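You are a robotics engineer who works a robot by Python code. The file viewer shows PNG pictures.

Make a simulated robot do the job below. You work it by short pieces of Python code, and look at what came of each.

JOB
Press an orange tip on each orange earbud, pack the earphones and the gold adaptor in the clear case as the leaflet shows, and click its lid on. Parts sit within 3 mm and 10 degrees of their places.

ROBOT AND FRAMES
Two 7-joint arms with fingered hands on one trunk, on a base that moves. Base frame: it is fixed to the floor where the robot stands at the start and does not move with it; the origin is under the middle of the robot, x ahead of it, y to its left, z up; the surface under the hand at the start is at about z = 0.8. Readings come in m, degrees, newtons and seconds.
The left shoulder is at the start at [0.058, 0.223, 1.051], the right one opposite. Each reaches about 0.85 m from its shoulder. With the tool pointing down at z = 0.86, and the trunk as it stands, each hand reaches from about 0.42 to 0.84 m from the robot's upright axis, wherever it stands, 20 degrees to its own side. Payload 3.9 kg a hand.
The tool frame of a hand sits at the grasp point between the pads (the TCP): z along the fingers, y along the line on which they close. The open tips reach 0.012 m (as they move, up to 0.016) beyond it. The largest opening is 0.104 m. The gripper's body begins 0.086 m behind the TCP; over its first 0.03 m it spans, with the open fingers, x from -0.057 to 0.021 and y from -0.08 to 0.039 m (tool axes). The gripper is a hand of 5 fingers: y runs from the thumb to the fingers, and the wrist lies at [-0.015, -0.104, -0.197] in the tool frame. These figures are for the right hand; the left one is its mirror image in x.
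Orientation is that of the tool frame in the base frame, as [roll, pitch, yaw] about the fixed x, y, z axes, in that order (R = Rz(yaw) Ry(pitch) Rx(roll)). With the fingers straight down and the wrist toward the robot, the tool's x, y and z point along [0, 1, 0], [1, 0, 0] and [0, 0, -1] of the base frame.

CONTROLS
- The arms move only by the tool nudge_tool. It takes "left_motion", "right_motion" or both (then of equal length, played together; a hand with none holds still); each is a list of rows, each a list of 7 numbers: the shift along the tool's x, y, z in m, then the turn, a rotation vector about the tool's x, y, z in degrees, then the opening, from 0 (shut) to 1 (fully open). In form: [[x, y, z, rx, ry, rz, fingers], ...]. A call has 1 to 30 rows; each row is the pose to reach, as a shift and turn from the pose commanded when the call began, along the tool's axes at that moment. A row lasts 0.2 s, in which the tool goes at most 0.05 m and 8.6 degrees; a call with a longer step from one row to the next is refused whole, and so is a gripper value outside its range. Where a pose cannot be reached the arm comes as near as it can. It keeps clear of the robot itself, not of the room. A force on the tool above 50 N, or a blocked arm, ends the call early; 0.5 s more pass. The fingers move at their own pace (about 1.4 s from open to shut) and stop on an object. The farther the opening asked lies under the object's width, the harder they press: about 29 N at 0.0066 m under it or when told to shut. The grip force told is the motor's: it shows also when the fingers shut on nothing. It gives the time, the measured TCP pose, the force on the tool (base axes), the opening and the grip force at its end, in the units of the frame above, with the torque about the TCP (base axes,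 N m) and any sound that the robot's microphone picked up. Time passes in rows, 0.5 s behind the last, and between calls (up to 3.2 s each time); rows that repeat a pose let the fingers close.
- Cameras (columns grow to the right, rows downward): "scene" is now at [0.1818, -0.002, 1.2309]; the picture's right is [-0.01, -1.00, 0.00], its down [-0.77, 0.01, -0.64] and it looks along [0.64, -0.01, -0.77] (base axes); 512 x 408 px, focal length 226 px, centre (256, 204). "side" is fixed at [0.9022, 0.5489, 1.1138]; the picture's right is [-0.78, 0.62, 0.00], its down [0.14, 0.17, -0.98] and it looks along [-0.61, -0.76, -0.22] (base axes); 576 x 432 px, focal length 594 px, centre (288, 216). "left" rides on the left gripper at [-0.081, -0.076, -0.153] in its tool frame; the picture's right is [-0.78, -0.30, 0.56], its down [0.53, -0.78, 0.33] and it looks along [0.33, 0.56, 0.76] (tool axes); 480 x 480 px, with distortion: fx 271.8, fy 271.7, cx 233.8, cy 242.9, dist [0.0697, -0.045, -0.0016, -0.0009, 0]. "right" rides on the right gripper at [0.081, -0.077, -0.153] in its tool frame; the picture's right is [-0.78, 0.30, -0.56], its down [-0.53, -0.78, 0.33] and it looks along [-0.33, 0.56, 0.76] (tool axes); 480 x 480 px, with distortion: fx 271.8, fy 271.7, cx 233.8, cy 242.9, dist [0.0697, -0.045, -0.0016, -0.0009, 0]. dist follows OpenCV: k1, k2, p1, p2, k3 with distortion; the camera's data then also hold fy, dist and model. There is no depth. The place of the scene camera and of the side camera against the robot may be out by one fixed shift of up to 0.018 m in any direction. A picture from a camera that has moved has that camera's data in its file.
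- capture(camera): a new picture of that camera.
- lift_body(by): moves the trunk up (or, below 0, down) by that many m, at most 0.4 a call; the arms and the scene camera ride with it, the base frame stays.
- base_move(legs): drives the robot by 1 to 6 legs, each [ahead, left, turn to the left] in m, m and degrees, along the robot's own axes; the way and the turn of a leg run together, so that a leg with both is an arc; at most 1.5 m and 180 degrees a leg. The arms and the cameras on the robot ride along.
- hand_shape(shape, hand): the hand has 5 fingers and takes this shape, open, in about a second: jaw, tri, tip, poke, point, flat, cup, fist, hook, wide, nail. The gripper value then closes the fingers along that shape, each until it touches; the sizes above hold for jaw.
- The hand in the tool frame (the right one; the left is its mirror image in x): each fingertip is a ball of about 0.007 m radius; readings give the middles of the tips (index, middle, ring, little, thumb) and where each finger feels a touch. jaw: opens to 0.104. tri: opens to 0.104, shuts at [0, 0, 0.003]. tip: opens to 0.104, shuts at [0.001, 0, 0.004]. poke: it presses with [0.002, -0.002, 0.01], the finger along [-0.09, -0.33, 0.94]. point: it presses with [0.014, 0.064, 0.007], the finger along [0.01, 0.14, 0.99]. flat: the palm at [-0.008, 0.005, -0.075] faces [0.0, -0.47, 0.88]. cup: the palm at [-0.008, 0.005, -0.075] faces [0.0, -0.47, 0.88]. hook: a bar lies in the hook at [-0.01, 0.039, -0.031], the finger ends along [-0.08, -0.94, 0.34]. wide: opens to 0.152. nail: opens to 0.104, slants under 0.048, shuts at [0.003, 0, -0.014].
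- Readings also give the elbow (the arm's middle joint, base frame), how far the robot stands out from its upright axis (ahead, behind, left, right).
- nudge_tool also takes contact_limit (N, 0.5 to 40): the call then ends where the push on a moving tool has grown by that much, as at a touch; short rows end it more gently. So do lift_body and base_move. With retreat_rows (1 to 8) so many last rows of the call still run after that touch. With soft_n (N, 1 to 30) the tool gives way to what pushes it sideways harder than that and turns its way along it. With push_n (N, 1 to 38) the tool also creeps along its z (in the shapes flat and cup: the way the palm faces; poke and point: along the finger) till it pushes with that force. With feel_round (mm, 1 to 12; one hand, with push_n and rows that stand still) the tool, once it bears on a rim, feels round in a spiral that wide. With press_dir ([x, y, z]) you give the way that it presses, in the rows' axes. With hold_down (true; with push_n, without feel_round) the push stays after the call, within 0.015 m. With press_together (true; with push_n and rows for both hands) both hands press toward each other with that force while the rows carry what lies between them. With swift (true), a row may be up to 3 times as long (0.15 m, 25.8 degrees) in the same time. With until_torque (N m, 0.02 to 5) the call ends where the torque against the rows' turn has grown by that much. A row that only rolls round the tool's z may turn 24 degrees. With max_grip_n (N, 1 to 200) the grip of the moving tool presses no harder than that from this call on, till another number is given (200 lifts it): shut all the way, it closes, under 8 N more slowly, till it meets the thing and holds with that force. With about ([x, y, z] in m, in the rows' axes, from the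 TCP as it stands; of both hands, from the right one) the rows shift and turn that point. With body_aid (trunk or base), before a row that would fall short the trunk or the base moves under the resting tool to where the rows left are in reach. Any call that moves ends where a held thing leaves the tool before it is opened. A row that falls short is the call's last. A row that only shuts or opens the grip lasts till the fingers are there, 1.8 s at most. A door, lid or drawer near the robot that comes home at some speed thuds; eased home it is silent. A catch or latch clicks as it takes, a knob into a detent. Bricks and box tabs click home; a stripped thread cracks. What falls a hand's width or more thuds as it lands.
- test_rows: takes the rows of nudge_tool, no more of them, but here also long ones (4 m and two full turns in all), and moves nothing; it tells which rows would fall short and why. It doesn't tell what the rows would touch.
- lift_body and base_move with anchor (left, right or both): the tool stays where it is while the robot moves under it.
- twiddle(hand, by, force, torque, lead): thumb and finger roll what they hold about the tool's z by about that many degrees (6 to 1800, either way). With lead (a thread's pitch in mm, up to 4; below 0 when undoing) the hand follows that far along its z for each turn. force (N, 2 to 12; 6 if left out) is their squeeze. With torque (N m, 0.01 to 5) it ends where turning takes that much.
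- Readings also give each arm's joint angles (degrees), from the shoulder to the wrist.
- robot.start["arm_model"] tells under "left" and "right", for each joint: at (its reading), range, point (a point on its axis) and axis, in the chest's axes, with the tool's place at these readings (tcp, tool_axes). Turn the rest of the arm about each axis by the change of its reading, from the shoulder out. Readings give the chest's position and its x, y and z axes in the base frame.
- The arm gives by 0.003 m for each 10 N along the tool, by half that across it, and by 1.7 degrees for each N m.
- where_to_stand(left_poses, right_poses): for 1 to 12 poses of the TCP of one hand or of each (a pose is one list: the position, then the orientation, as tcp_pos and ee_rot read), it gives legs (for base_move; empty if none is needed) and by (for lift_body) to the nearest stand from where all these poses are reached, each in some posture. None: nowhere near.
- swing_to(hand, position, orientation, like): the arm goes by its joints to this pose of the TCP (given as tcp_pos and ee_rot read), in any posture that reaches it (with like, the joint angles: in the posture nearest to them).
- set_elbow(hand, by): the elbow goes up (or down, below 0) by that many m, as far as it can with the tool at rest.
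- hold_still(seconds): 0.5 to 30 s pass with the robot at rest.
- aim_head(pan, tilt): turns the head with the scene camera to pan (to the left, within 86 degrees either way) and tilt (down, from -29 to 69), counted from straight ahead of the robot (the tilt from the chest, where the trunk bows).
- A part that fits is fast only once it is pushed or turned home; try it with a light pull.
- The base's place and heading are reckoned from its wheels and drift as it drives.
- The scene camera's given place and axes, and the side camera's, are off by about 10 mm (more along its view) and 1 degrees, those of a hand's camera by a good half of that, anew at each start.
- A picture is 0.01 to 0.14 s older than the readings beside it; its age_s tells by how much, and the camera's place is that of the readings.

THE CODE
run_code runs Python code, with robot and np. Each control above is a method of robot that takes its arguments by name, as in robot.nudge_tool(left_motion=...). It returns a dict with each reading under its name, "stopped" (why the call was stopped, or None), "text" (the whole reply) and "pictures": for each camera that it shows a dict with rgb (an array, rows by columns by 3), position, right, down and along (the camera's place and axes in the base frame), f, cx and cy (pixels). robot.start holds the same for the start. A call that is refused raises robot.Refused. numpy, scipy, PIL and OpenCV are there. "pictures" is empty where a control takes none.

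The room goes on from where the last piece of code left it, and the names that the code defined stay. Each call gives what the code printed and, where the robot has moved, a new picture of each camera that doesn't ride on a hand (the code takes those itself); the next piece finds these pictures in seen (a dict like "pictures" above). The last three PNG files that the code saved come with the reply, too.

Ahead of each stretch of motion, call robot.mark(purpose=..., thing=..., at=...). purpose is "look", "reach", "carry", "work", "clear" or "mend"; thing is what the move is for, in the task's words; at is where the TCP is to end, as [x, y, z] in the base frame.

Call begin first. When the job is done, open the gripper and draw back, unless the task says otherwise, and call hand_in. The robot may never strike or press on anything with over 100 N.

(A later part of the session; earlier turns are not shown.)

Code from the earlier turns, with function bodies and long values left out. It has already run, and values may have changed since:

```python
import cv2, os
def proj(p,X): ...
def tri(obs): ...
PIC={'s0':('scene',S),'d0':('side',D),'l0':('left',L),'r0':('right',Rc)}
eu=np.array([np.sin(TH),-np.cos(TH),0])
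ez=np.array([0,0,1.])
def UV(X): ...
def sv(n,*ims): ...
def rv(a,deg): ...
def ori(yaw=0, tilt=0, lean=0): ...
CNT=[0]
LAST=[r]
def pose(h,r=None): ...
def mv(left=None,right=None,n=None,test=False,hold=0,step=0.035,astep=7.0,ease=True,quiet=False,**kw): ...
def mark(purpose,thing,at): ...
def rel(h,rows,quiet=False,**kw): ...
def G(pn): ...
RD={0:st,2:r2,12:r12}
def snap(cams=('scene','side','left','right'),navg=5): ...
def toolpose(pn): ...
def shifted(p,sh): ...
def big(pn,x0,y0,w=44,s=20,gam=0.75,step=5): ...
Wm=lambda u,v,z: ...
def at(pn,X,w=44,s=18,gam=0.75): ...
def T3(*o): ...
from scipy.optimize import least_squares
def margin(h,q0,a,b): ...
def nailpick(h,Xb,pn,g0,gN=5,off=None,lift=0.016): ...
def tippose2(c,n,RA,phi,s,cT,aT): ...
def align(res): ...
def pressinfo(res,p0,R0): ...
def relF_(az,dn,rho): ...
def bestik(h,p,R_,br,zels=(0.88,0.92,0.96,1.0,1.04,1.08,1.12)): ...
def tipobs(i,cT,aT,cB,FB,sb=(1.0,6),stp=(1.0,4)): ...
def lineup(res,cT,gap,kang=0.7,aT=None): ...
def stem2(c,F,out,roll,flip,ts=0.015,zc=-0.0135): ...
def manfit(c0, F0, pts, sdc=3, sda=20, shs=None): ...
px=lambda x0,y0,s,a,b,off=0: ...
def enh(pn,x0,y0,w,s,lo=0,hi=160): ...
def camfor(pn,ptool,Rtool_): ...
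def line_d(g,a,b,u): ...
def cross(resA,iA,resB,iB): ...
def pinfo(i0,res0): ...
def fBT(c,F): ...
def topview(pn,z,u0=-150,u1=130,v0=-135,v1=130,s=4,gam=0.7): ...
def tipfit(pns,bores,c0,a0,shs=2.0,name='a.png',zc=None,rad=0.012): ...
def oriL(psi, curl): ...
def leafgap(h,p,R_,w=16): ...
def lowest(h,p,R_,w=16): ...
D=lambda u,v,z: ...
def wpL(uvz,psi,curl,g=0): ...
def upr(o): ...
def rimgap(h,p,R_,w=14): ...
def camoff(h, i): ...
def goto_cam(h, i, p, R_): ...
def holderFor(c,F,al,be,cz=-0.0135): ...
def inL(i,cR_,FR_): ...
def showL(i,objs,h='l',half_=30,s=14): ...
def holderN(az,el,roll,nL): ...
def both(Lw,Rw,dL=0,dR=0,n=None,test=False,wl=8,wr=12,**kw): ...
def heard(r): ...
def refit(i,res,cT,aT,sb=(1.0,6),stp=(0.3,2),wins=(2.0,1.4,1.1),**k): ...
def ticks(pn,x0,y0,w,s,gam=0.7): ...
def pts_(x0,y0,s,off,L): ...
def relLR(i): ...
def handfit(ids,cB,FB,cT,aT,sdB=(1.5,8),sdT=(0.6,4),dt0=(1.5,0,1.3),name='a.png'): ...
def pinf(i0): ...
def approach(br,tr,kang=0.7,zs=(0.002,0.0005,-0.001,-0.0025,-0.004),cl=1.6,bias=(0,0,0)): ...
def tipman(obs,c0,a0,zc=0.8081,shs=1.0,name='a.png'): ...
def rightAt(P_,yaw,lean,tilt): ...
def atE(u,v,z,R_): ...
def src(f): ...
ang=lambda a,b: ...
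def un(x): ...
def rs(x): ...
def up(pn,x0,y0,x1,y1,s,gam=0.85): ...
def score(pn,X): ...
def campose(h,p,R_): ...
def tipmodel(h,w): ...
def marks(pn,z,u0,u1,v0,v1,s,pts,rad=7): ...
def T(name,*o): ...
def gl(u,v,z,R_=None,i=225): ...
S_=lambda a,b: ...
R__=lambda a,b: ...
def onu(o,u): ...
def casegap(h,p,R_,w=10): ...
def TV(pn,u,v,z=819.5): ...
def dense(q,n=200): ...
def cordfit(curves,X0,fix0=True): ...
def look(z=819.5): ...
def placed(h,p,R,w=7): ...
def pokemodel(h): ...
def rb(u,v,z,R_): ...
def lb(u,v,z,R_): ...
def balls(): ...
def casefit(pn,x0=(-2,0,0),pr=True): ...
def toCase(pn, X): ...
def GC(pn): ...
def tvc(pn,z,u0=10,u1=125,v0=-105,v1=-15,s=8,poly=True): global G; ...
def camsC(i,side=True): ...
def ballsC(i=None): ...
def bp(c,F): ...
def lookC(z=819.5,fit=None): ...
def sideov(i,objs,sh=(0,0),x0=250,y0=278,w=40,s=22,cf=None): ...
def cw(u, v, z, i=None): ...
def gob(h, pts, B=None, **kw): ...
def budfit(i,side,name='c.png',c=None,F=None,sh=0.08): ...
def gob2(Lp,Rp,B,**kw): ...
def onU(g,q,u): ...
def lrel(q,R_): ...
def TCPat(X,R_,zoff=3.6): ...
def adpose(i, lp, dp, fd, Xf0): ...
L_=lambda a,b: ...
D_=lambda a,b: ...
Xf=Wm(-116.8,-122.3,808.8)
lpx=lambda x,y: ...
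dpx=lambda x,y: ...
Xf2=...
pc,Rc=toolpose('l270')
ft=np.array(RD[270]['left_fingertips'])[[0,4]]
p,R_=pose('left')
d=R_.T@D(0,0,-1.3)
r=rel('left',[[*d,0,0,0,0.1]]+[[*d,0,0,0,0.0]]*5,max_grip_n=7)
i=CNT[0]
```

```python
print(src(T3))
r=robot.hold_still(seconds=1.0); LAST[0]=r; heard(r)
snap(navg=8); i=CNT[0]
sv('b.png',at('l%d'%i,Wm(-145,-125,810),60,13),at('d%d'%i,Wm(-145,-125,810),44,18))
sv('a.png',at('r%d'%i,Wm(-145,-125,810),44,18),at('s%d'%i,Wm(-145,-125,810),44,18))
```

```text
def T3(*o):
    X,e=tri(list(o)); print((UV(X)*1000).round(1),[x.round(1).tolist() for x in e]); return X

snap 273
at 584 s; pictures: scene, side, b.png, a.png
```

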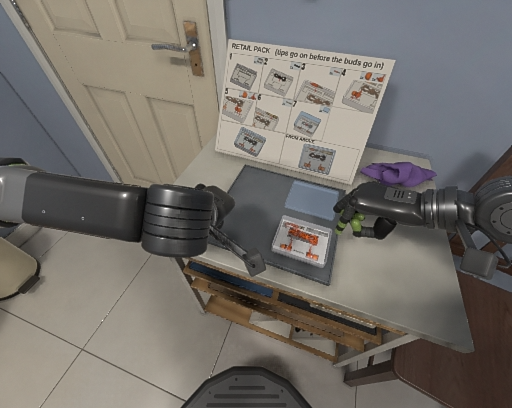

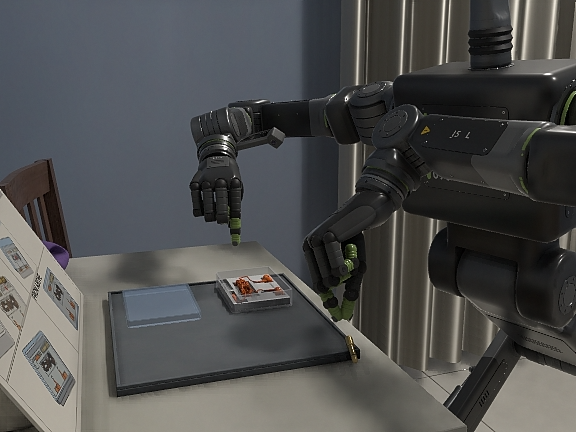

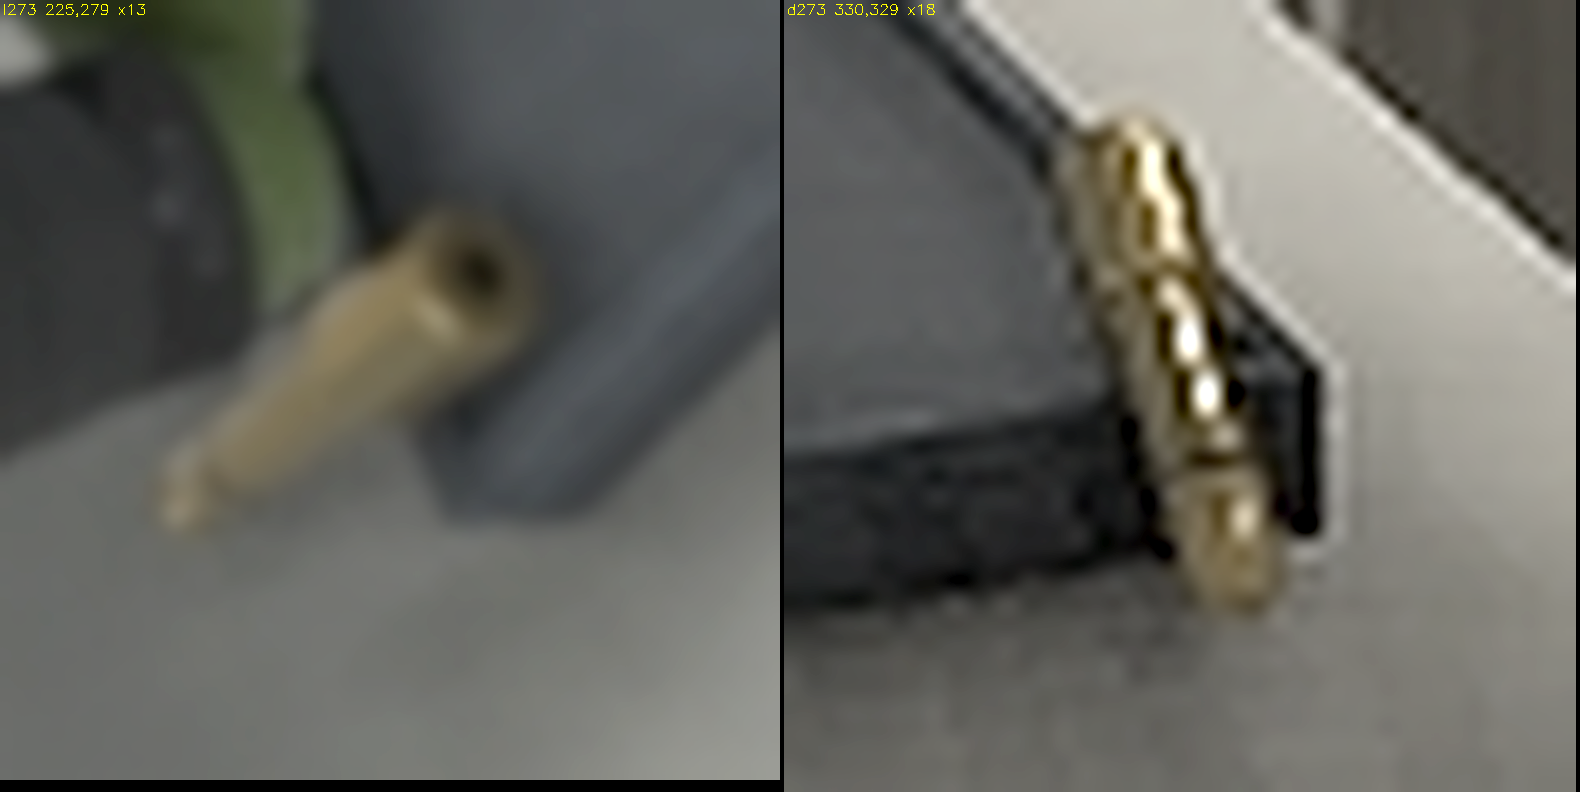

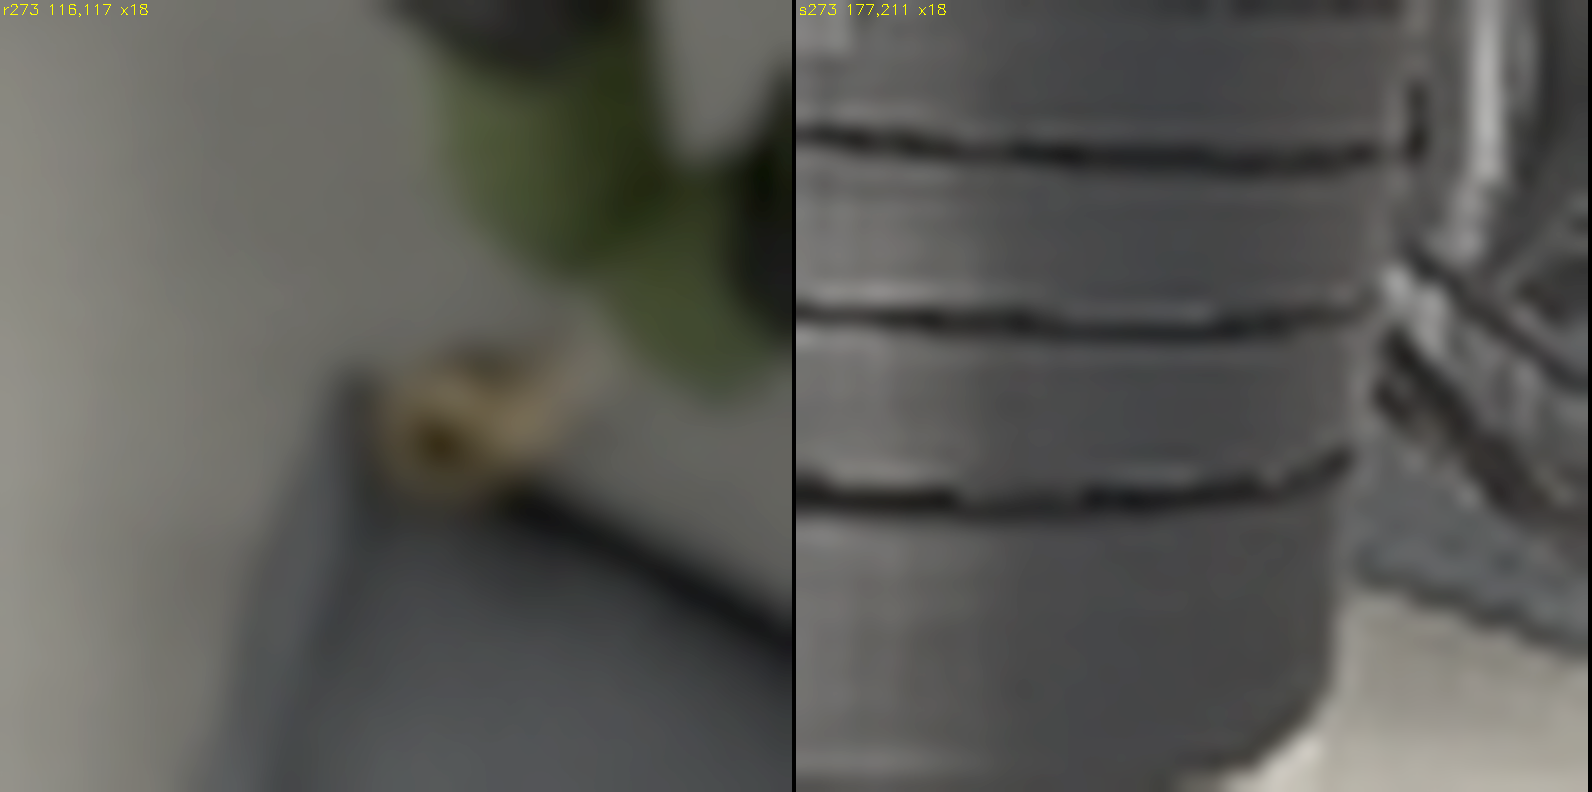

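```python
Xb=T3(('l273',(261.0,299.4)),('r273',(139.9,140.8)),('d273',(348.05-0.3,338.2+0.2)))
Xt=T3(('l273',(238.2,317.6)),('d273',(354.7-0.3,360.6+0.2)))
print(np.linalg.norm(Xb-Xt)*1000)
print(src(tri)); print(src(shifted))
```

```text
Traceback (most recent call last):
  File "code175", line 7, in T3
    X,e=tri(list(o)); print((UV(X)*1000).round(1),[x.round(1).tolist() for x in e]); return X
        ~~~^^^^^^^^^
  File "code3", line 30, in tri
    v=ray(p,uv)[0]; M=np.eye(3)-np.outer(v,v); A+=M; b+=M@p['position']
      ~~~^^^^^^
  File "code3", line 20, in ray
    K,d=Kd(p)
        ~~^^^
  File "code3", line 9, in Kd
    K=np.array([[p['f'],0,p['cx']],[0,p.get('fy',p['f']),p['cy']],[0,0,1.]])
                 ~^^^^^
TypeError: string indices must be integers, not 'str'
at 584 s; pictures: none, as the robot has not moved
```

```python
Xb=T3((G('l273'),(261.0,299.4)),(G('r273'),(139.9,140.8)),(G('d273'),(348.05-0.3,338.2+0.2)))
Xt=T3((G('l273'),(238.2,317.6)),(G('d273'),(354.7-0.3,360.6+0.2)))
print(np.linalg.norm(Xb-Xt)*1000)
def admodel(Xb,a):
    a=a/np.linalg.norm(a); e1=np.cross(a,ez); e1=e1/np.linalg.norm(e1) if np.linalg.norm(e1)>1e-6 else eu; e2=np.cross(a,e1)
    th=np.linspace(0,2*np.pi,24,endpoint=False); ring=lambda L,r_:Xb+a*L/1000+r_/1000*(np.outer(np.cos(th),e1)+np.outer(np.sin(th),e2))
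    return [np.vstack([ring(0,4.7),ring(15,4.7)]),np.vstack([ring(15,3.2),ring(43,3.2),ring(46.6,1.0)]),ring(34.4,3.2),ring(0,4.7)]
def adov(pn,Xb,a,w=60,s=13,sh=(0,0),g=None):
    g=shifted(g or G(pn),sh); u=proj(g,Xb+a/np.linalg.norm(a)*0.023)[0]; x0,y0=int(u[0])-w//2,int(u[1])-w//2
    im=big(pn,x0,y0,w,s,0.8).copy(); f=lambda X:np.round((proj(g,X)-[x0,y0]+0.5)*s).astype(np.int32)
    for M in admodel(Xb,a): cv2.polylines(im,[cv2.convexHull(f(M))],True,(0,255,255),1)
    return im
sv('a.png',adov('l273',Xb,Xt-Xb,50,13),adov('d273',Xb,Xt-Xb,40,16,(0.3,-0.2)),adov('r273',Xb,Xt-Xb,36,18))
```

```text
[-127.1 -126.   818.1] [[-0.7, -1.1], [-1.1, -0.8], [-0.5, 0.5]]
[-168.1 -117.5  811.3] [[-0.1, -0.9], [0.7, 0.1]]
42.480956202452504
at 584 s; pictures: a.png
```

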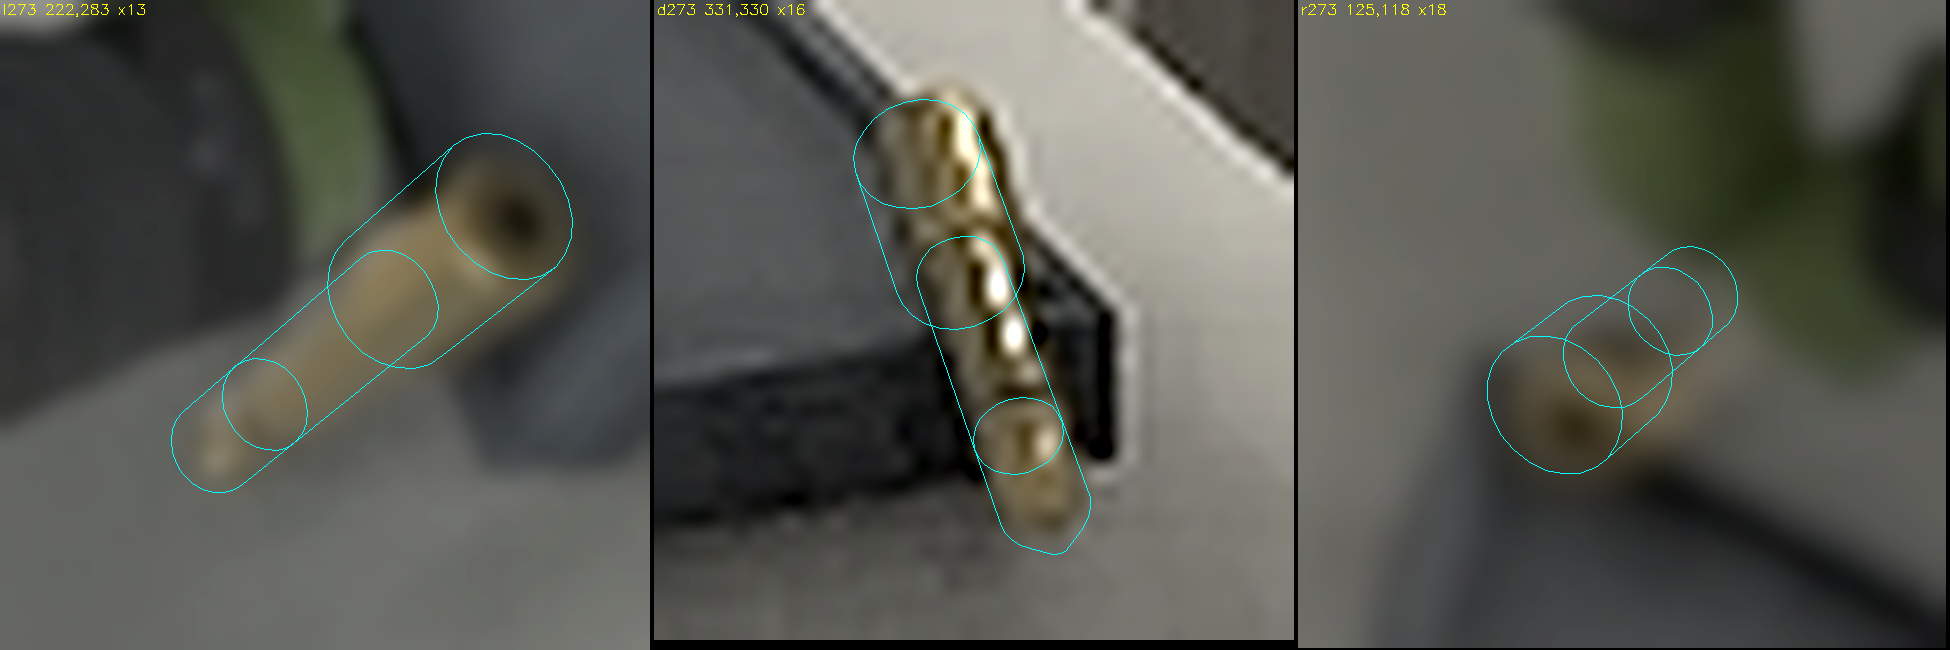

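```python
def admodel(Xb,a):
    a=a/np.linalg.norm(a); e1=np.cross(a,ez); e1=e1/np.linalg.norm(e1) if np.linalg.norm(e1)>1e-6 else eu; e2=np.cross(a,e1)
    th=np.linspace(0,2*np.pi,32,endpoint=False); ring=lambda L,r_:Xb+a*L/1000+r_/1000*(np.outer(np.cos(th),e1)+np.outer(np.sin(th),e2))
    return [np.vstack([ring(0,4.7),ring(15,4.7)]),np.vstack([ring(15,3.2),ring(37.5,3.2)]),np.vstack([ring(39,2.3),ring(42.5,3.0),ring(46.6,0.8)]),ring(34.4,3.2),ring(0,4.7)]
def sdh(g,Ms,q):
    H=[cv2.convexHull(proj(g,M).astype(np.float32)) for M in Ms]
    return np.array([min(-cv2.pointPolygonTest(h,(float(x),float(y)),True) for h in H) for x,y in q])
def adir(yaw,sl): return rv(ez,yaw)@(-eu*np.cos(np.radians(sl))-ez*np.sin(np.radians(sl)))
def adfit(obs,x0,extra=None):
    # obs: list of (camera, outline px, sd); x0: u,v,z of barrel end, yaw, slope
    def rs(x):
        Ms=admodel(Wm(*x[:3]),adir(x[3],x[4]))
        r_=[(sdh(g,Ms[:3],q)-x[5+k])/sd for k,(g,q,sd) in enumerate(obs)]+[x[5:]/0.3]
        if extra: r_.append(extra(x,Ms))
        return np.concatenate(r_)
    z=least_squares(rs,np.r_[x0,np.zeros(len(obs))],diff_step=None,x_scale=1.0,jac=lambda x:np.array([(rs(x+0.1*e)-rs(x-0.1*e))/0.2 for e in np.eye(len(x))]).T)
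    print(z.x.round(2),'rms',np.sqrt(np.mean(z.fun**2)).round(2),'sd',np.sqrt(np.diag(np.linalg.inv(z.jac.T@z.jac)))[:5].round(2)); return z.x[:5]
ql=np.array([(415,228),(450,205),(500,215),(535,270),(530,325),(495,360),(440,405),(395,422),(290,480),(240,505),(195,535),(160,510),(170,460),(215,435),(260,385),(300,325),(350,275)])/13+[225,279]-np.array(0.5)
qd=(np.array([(1055,175),(1075,135),(1125,112),(1175,135),(1200,205),(1220,270),(1255,430),(1275,500),(1285,570),(1245,612),(1195,590),(1170,510),(1145,430),(1120,350),(1090,295),(1070,235)])-[784,0])/18+[330,329]-0.5
pc,Rc=toolpose('l273'); ft=np.array(RD[273]['left_fingertips'])[[0,4]]; pj=[proj(G('d273'),pc+Rc@f)[0] for f in ft]; print(pj, UV(pc)*1000, UV(pose('left')[0])*1000)
im=big('d273',326,298,32,24).copy()
for q in pj: cv2.circle(im,tuple(np.round((q-[326,298]+0.5)*24).astype(int)),int(7/1.2*24),(0,255,255),1)
sv('b.png',im)
for sh in ((0,0),(0.7,0),(0,0.7)):
    xa=adfit([(G('l273'),ql,0.6),(shifted(G('d273'),sh),qd,0.5)],[-127,-126,818,-12,12]); print(UV(Wm(*xa[:3])+adir(*xa[3:])*0.0466)*1000)
```

```text
[array([337.807, 315.341]), array([346.036, 314.205])] [-115.639 -123.131  848.423] [-115.671 -121.639  848.4  ]
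[-126.18 -127.72  818.7   -13.3    10.49   -0.22   -0.2 ] rms 0.57 sd [0.33 0.2  0.29 0.42 0.71]
[-170.768 -117.176  810.212]
[-126.16 -128.1   819.06  -13.27   10.29   -0.24   -0.23] rms 0.62 sd [0.33 0.2  0.3  0.41 0.7 ]
[-170.788 -117.574  810.738]
[-126.72 -127.41  818.16  -13.27   10.37   -0.21   -0.21] rms 0.55 sd [0.33 0.2  0.29 0.42 0.71]
[-171.338 -116.888  809.768]
at 584 s; pictures: b.png
```

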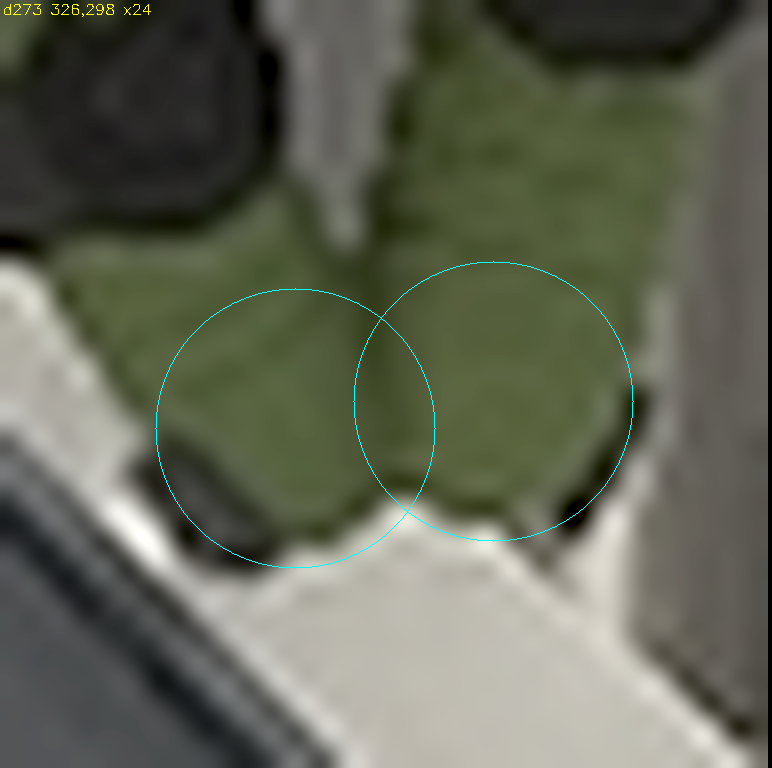

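```python
xa=np.array([-126.2,-127.7,818.7,-13.3,10.4])
sv('a.png',topview('l273',811.5,-180,-100,-160,-95,11),topview('l269',811.5,-180,-100,-160,-95,11))
q0=np.array(LAST[0]['left_joint angles'])
Xg=Wm(*xa[:3])+adir(*xa[3:])*0.0065; print(UV(Xg)*1000)
for yaw in (-13,-5):
  for t in (-10,0,10):
    for ln in (0,-8,8):
        Rg=rv(ez,yaw)@ori(0,t,ln); pg=TCPat(Xg,Rg)
        m=margin('left',q0,pose('left'),(pg,Rg)); print(yaw,t,ln,np.round(m[:3],1),m[3].round())
```

```text
[-132.422 -126.229  817.527]
-13 -10 0 [ 14.3  19.1 166.8] [ 86.  52. -82. 125.  63. -59.  46.]
-13 -10 -8 [ 15.2  24.3 174.7] [ 87.  48. -80. 120.  71. -66.  43.]
-13 -10 8 [ 12.2  14.8 157.5] [ 84.  56. -83. 129.  53. -51.  50.]
-13 0 0 [ 14.1  15.9 173.9] [ 89.  48. -85. 128.  55. -67.  51.]
-13 0 -8 [ 15.2  21.4 181.3] [ 90.  44. -83. 123.  64. -73.  47.]
-13 0 8 [ 10.9  11.3 165.7] [ 86.  52. -86. 133.  44. -62.  56.]
-13 10 0 [ 13.4  13.6 175.4] [ 91.  43. -88. 130.  47. -77.  54.]
-13 10 -8 [ 15.2  19.2 182.4] [ 93.  39. -87. 125.  57. -81.  50.]
-13 10 8 [  8.8   8.8 168.1] [ 89.  46. -90. 135.  36. -73.  59.]
-5 -10 0 [ 14.2  16.6 168.7] [ 85.  51. -81. 127.  57. -63.  58.]
-5 -10 -8 [ 15.2  22.  175.8] [ 87.  47. -80. 122.  66. -70.  54.]
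-5 -10 8 [ 11.2  12.  160.8] [ 83.  55. -83. 132.  45. -58.  63.]
-5 0 0 [ 14.   14.6 174.9] [ 88.  46. -84. 129.  50. -74.  61.]
-5 0 -8 [ 15.3  20.4 181.4] [ 90.  42. -83. 124.  60. -78.  56.]
-5 0 8 [  9.7   9.7 167.5] [ 86.  49. -86. 134.  39. -70.  66.]
-5 10 0 [ 13.6  13.6 175.3] [ 91.  40. -88. 130.  45. -83.  63.]
-5 10 -8 [ 15.3  19.4 182. ] [ 93.  37. -87. 125.  55. -86.  58.]
-5 10 8 [  8.7   8.7 168.2] [ 89.  43. -91. 135.  34. -82.  68.]
at 584 s; pictures: a.png
```

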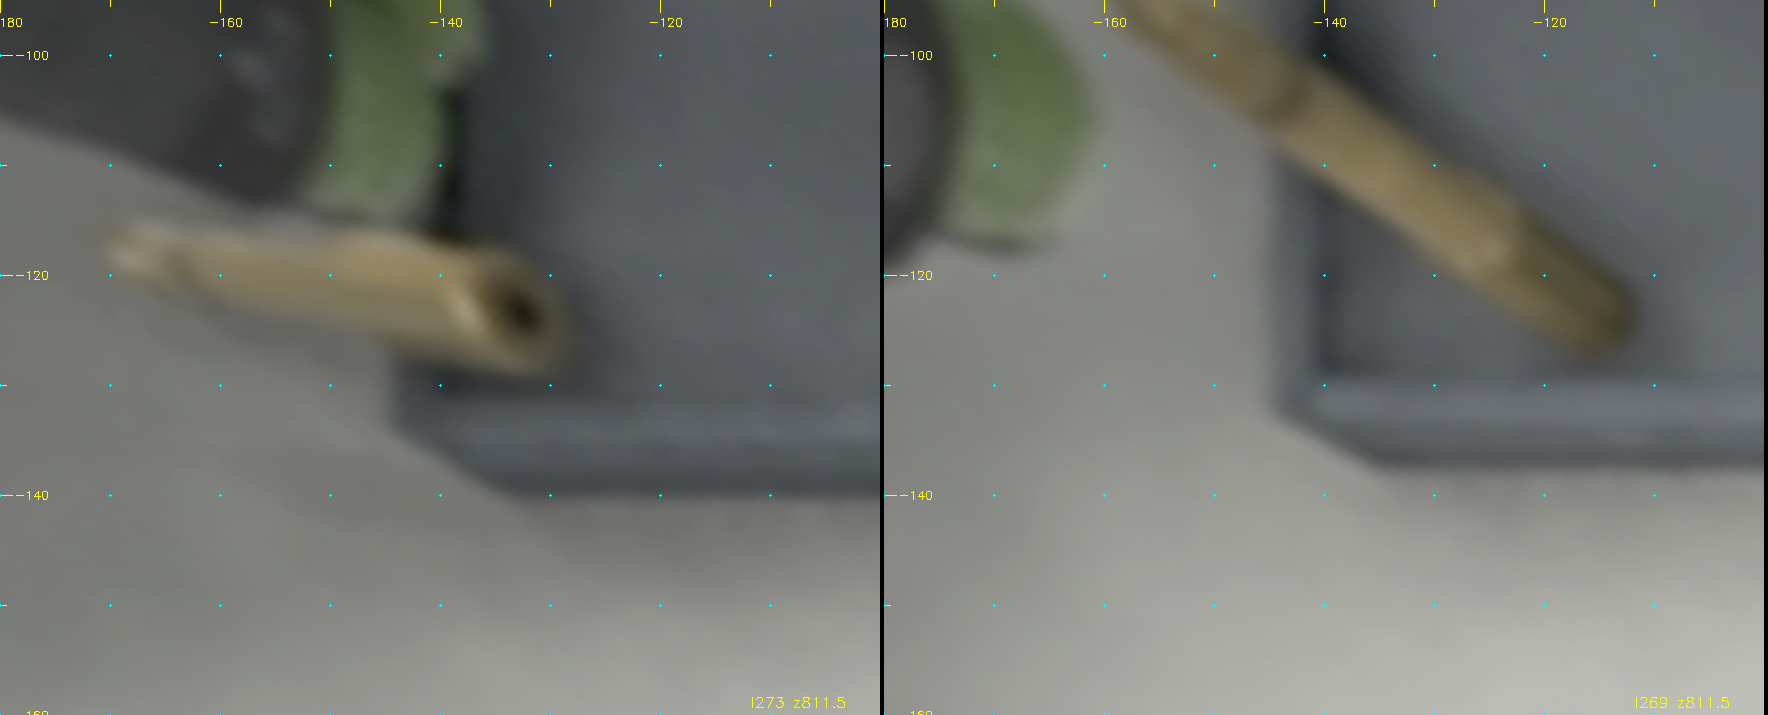

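```python
Rg=rv(ez,-13)@ori(0,2,-2); pg=TCPat(Xg,Rg)
print(lowest('left',pg,Rg,20))
wp=[(pg+D(2,0.5,17),Rg,0.2),(pg+D(0,0,4.5),Rg,0.2)]
mark('mend','gold adaptor',wp[-1][0])
r=mv(left=wp,n=8,max_grip_n=4); heard(r)
snap(navg=8); i=CNT[0]
sv('a.png',at('l%d'%i,Xg+D(-8,0,0),80,11),at('d%d'%i,Xg,44,20))
```

```text
{'index': [-129.0, -110.0, np.float64(809.5)], 'thumb': [-136.0, -143.0, np.float64(811.2)], 'curl': [-133.0, -86.0, np.float64(844.1)], 'palm': [-117.0, -104.0, np.float64(895.0)], 'cam': [-62.0, -221.0, np.float64(956.9)]}
stopped: None | clock 585.7 | {"left joints allow a turn about the tool's z of": [210.0, -120.0], 'stops so far': 1}
left uvz [-132.602 -128.037  826.6  ] rot [-178.0, -2.1, 56.3] F [-0.4, 0.1, -0.5] T [0.02, -0.03, -0.01] w 0.0221 gf 0.1 idx [-0.0006, 0.0168, 0.0036] th [0.0004, -0.0176, 0.0035] q [89.3, 46.5, -83.2, 128.1, 56.2, -71.8, 50.3]
snap 274
at 586 s; pictures: scene, side, a.png
```

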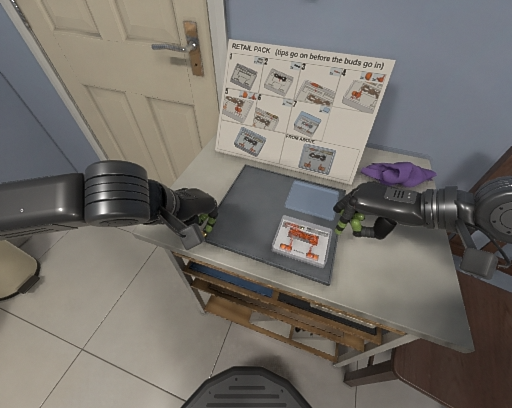

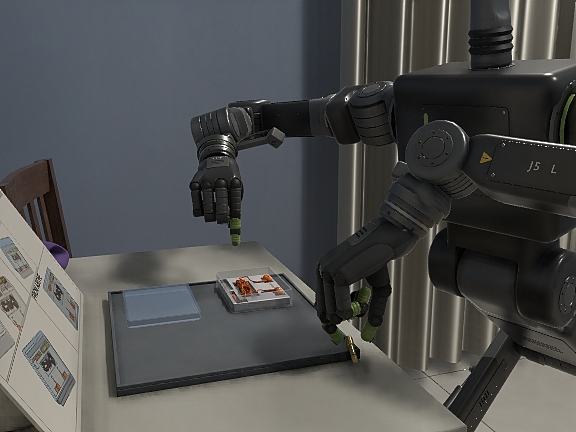

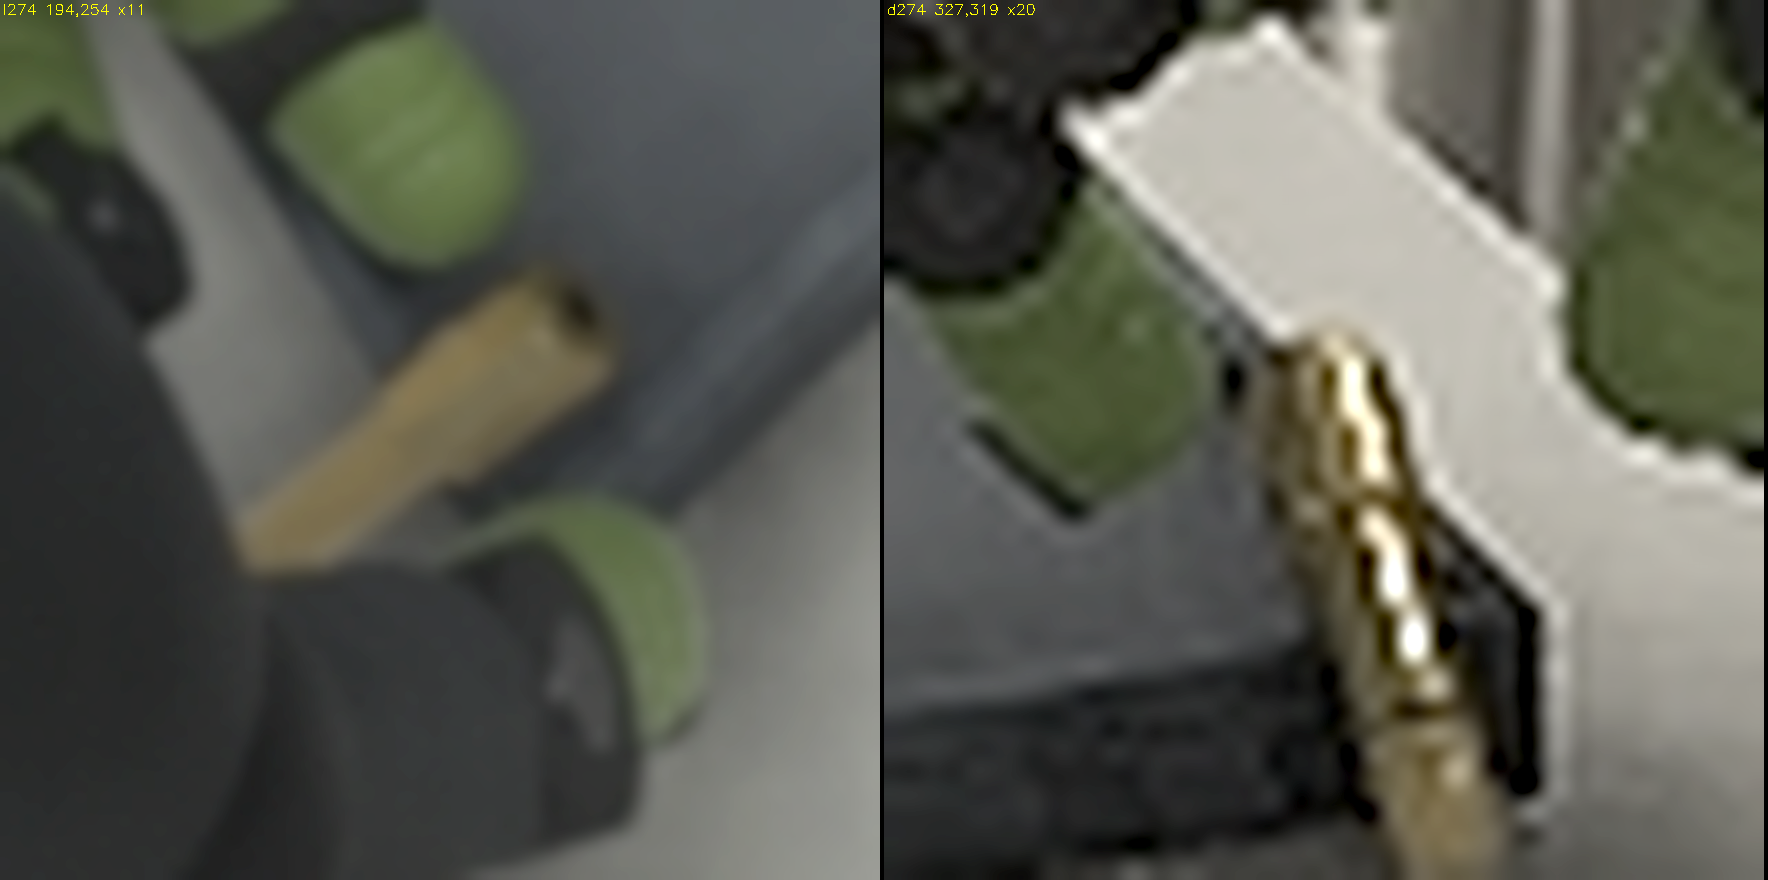

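```python
def ballov(i,h='left',pn=None,x0=322,y0=318,w=56,s=16,sh=(0,0),rad=6.5):
    pn=pn or 'd%d'%i; pc,Rc=toolpose(h[0]+str(i)); ft=np.array(RD[i][h+'_fingertips'])[[0,4]]; g=shifted(G(pn),sh)
    im=big(pn,x0,y0,w,s).copy()
    for f_ in ft:
        X=pc+Rc@f_; q=proj(g,X)[0]; rr=np.linalg.norm(proj(g,X+g['right']*rad/1000)[0]-q); print(q.round(2),round(rr,2))
        cv2.circle(im,tuple(np.round((q-[x0,y0]+0.5)*s).astype(int)),int(rr*s),(0,255,255),1)
    return im
sv('a.png',ballov(274,x0=326,y0=318,w=54,s=17),ballov(274,pn='l274',x0=194,y0=254,w=80,s=11))
ql2=np.array([(535,268),(575,280),(612,325),(615,365),(570,410),(510,455),(470,488),(420,500),(370,545),(245,520),(300,475),(365,415),(395,375),(440,335),(490,298)])/11+[194,254]-np.array(0.5)
xb=adfit([(G('l274'),ql2,0.6),(G('d274'),qd,0.5)],xa)
pc,Rc=toolpose('l274'); print(UV(pc)*1000,Rc.T@(Wm(*xb[:3])+adir(*xb[3:])*0.007-pc)*1000,Rc.T@adir(*xb[3:]))
```

```text
[336.24 336.63] 5.62
[365.71 334.68] 5.61
[231.89 267.5 ] 8.58
[244.98 309.58] 9.49
[-127.74 -126.99  819.41  -13.29   10.29    0.01   -0.21] rms 0.49 sd [0.26 0.21 0.33 0.52 0.97]
[-132.116 -127.788  827.629] [2.463 2.128 9.495] [0.977 0.014 0.213]
at 586 s; pictures: a.png
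```

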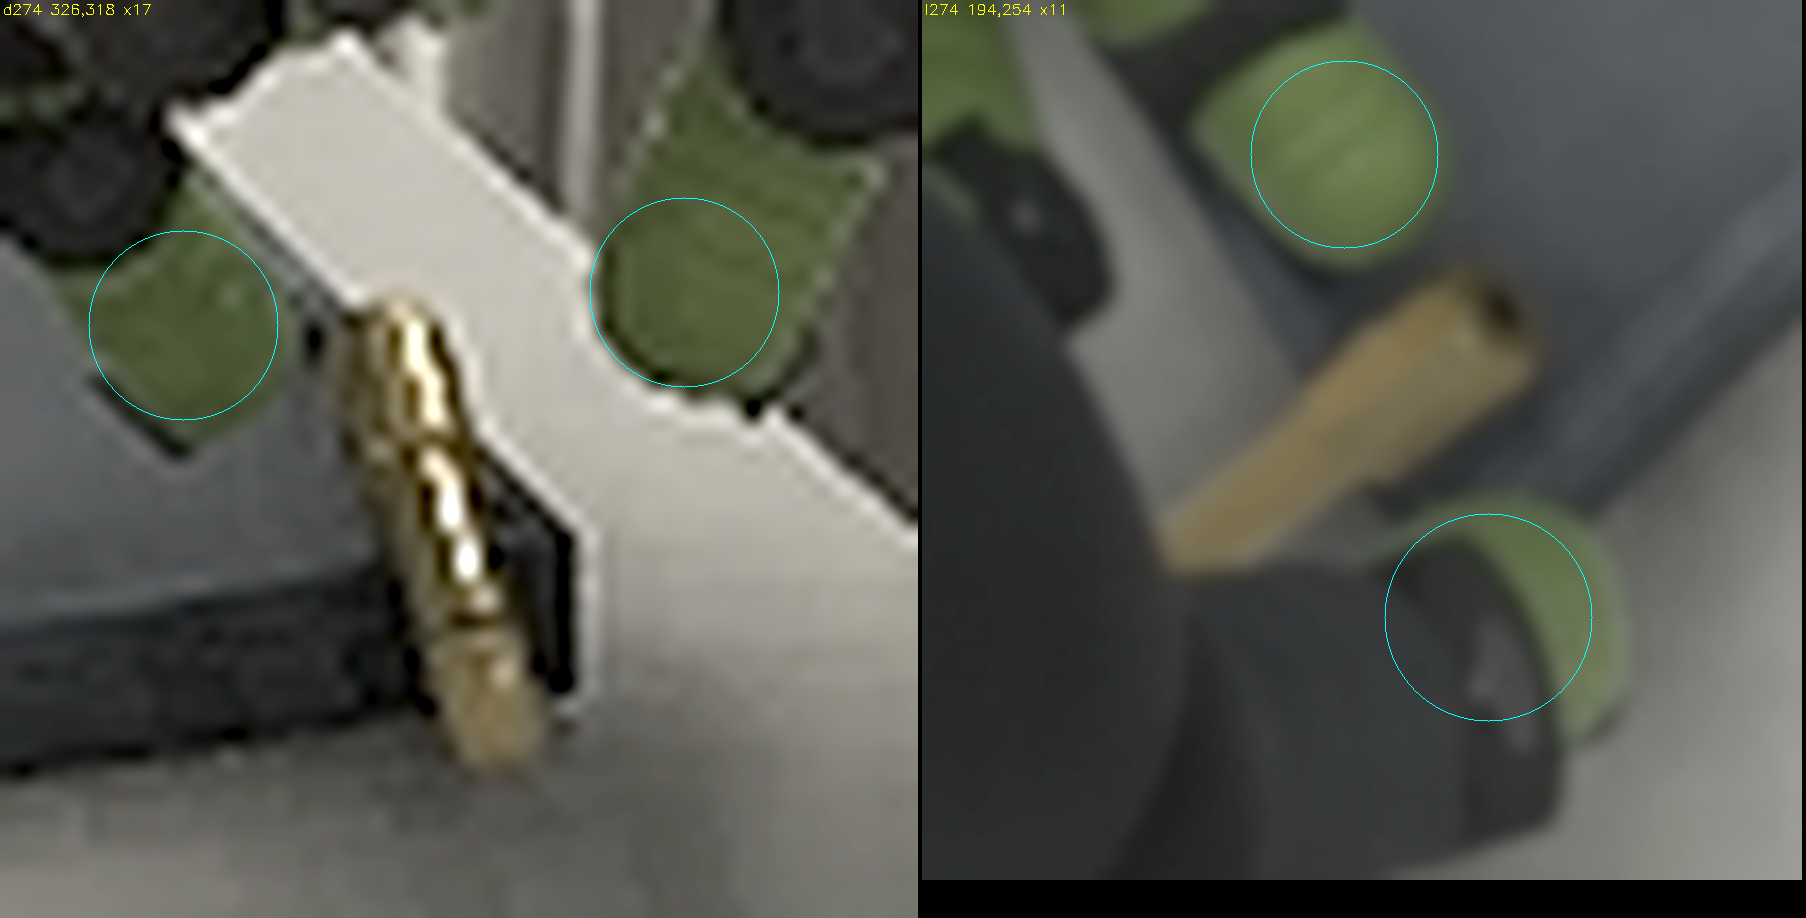

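```python
xb=adfit([(G('l274'),ql2,0.6),(shifted(G('d274'),(1.0,0.4)),qd,0.5)],xa)
pc,Rc=toolpose('l274'); tg=Rc.T@(Wm(*xb[:3])+adir(*xb[3:])*0.007-pc)*1000; print(tg,Rc.T@adir(*xb[3:]))
print(UV(Wm(*xb[:3])+adir(*xb[3:])*0.007)*1000)
sv('a.png',adov('l274',Wm(*xb[:3]),adir(*xb[3:]),70,12),adov('d274',Wm(*xb[:3]),adir(*xb[3:]),44,19,(1.0,0.4)))
```

```text
[-128.   -127.33  819.75  -12.91   10.12    0.08   -0.25] rms 0.66 sd [0.25 0.21 0.33 0.53 0.93]
[2.659 1.681 9.157] [0.978 0.008 0.21 ]
[-134.72  -125.792  818.519]
at 586 s; pictures: a.png
```

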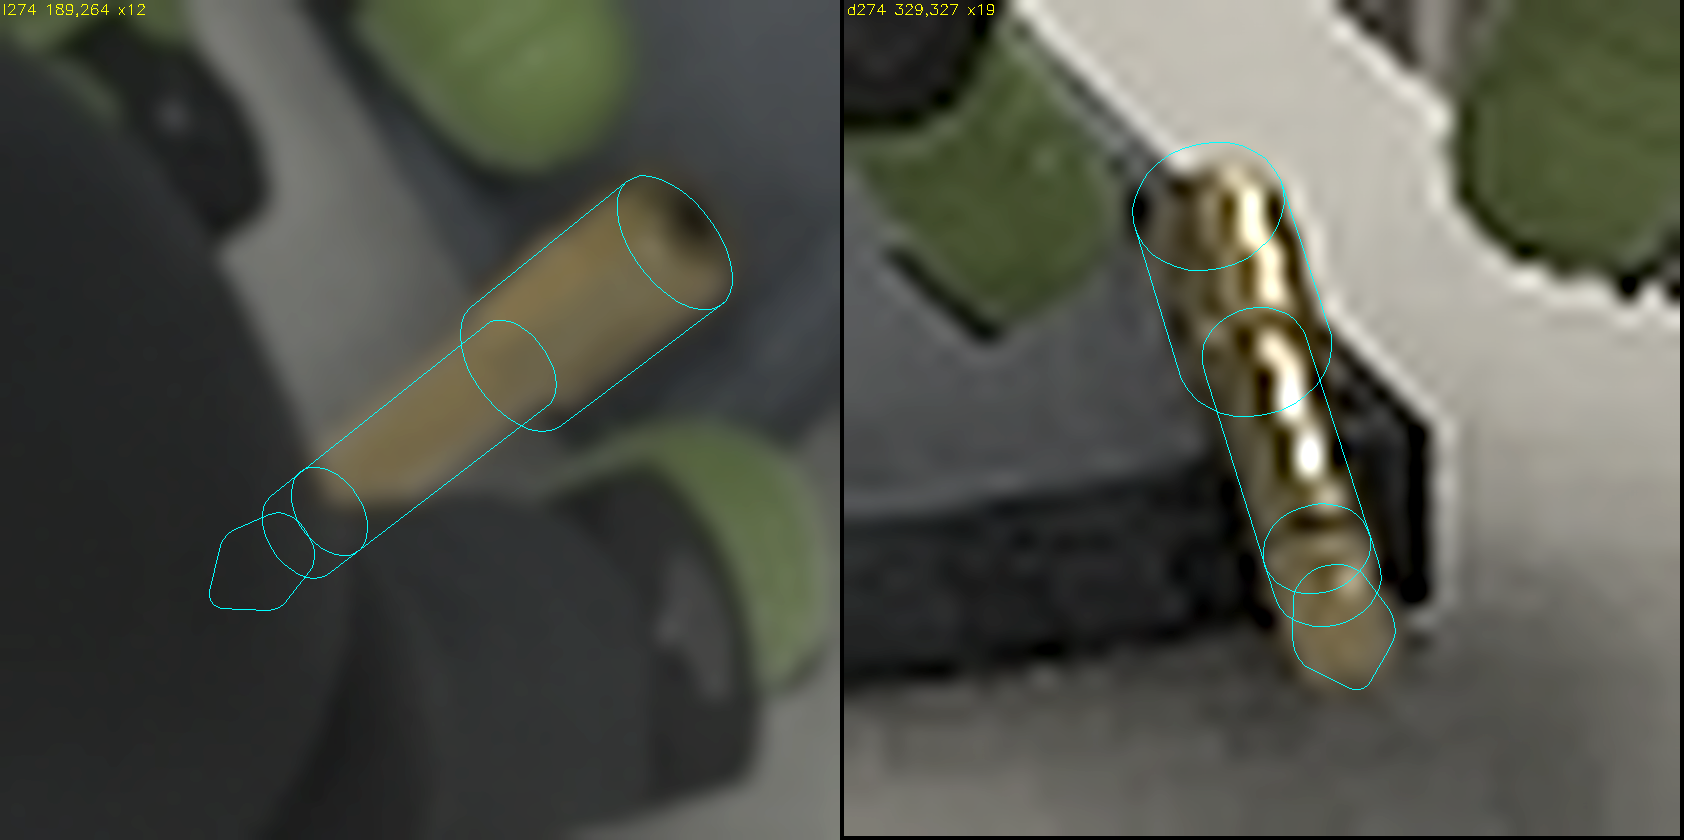

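```python
print(proj(shifted(G('d274'),(1.0,0.4)),Xg)-proj(G('d274'),Xg))
for sh in ((-1.0,-0.4),(-0.7,-0.7)):
    xb=adfit([(G('l274'),ql2,0.6),(shifted(G('d274'),sh),qd,0.5)],xa)
    pc,Rc=toolpose('l274'); tg=Rc.T@(Wm(*xb[:3])+adir(*xb[3:])*0.007-pc)*1000; print(tg,Rc.T@adir(*xb[3:]))
sv('a.png',adov('l274',Wm(*xb[:3]),adir(*xb[3:]),70,12),adov('d274',Wm(*xb[:3]),adir(*xb[3:]),44,19,sh))
```

```text
[[-1.  -0.4]]
[-127.12 -126.66  819.09  -13.45   10.83   -0.12   -0.12] rms 0.92 sd [0.31 0.21 0.33 0.52 0.88]
[1.909 2.624 9.848] [0.975 0.017 0.222]
[-127.07 -126.94  819.5   -13.46   10.75   -0.12   -0.14] rms 0.83 sd [0.31 0.21 0.33 0.52 0.89]
[1.811 2.348 9.427] [0.975 0.018 0.221]
at 586 s; pictures: a.png
```

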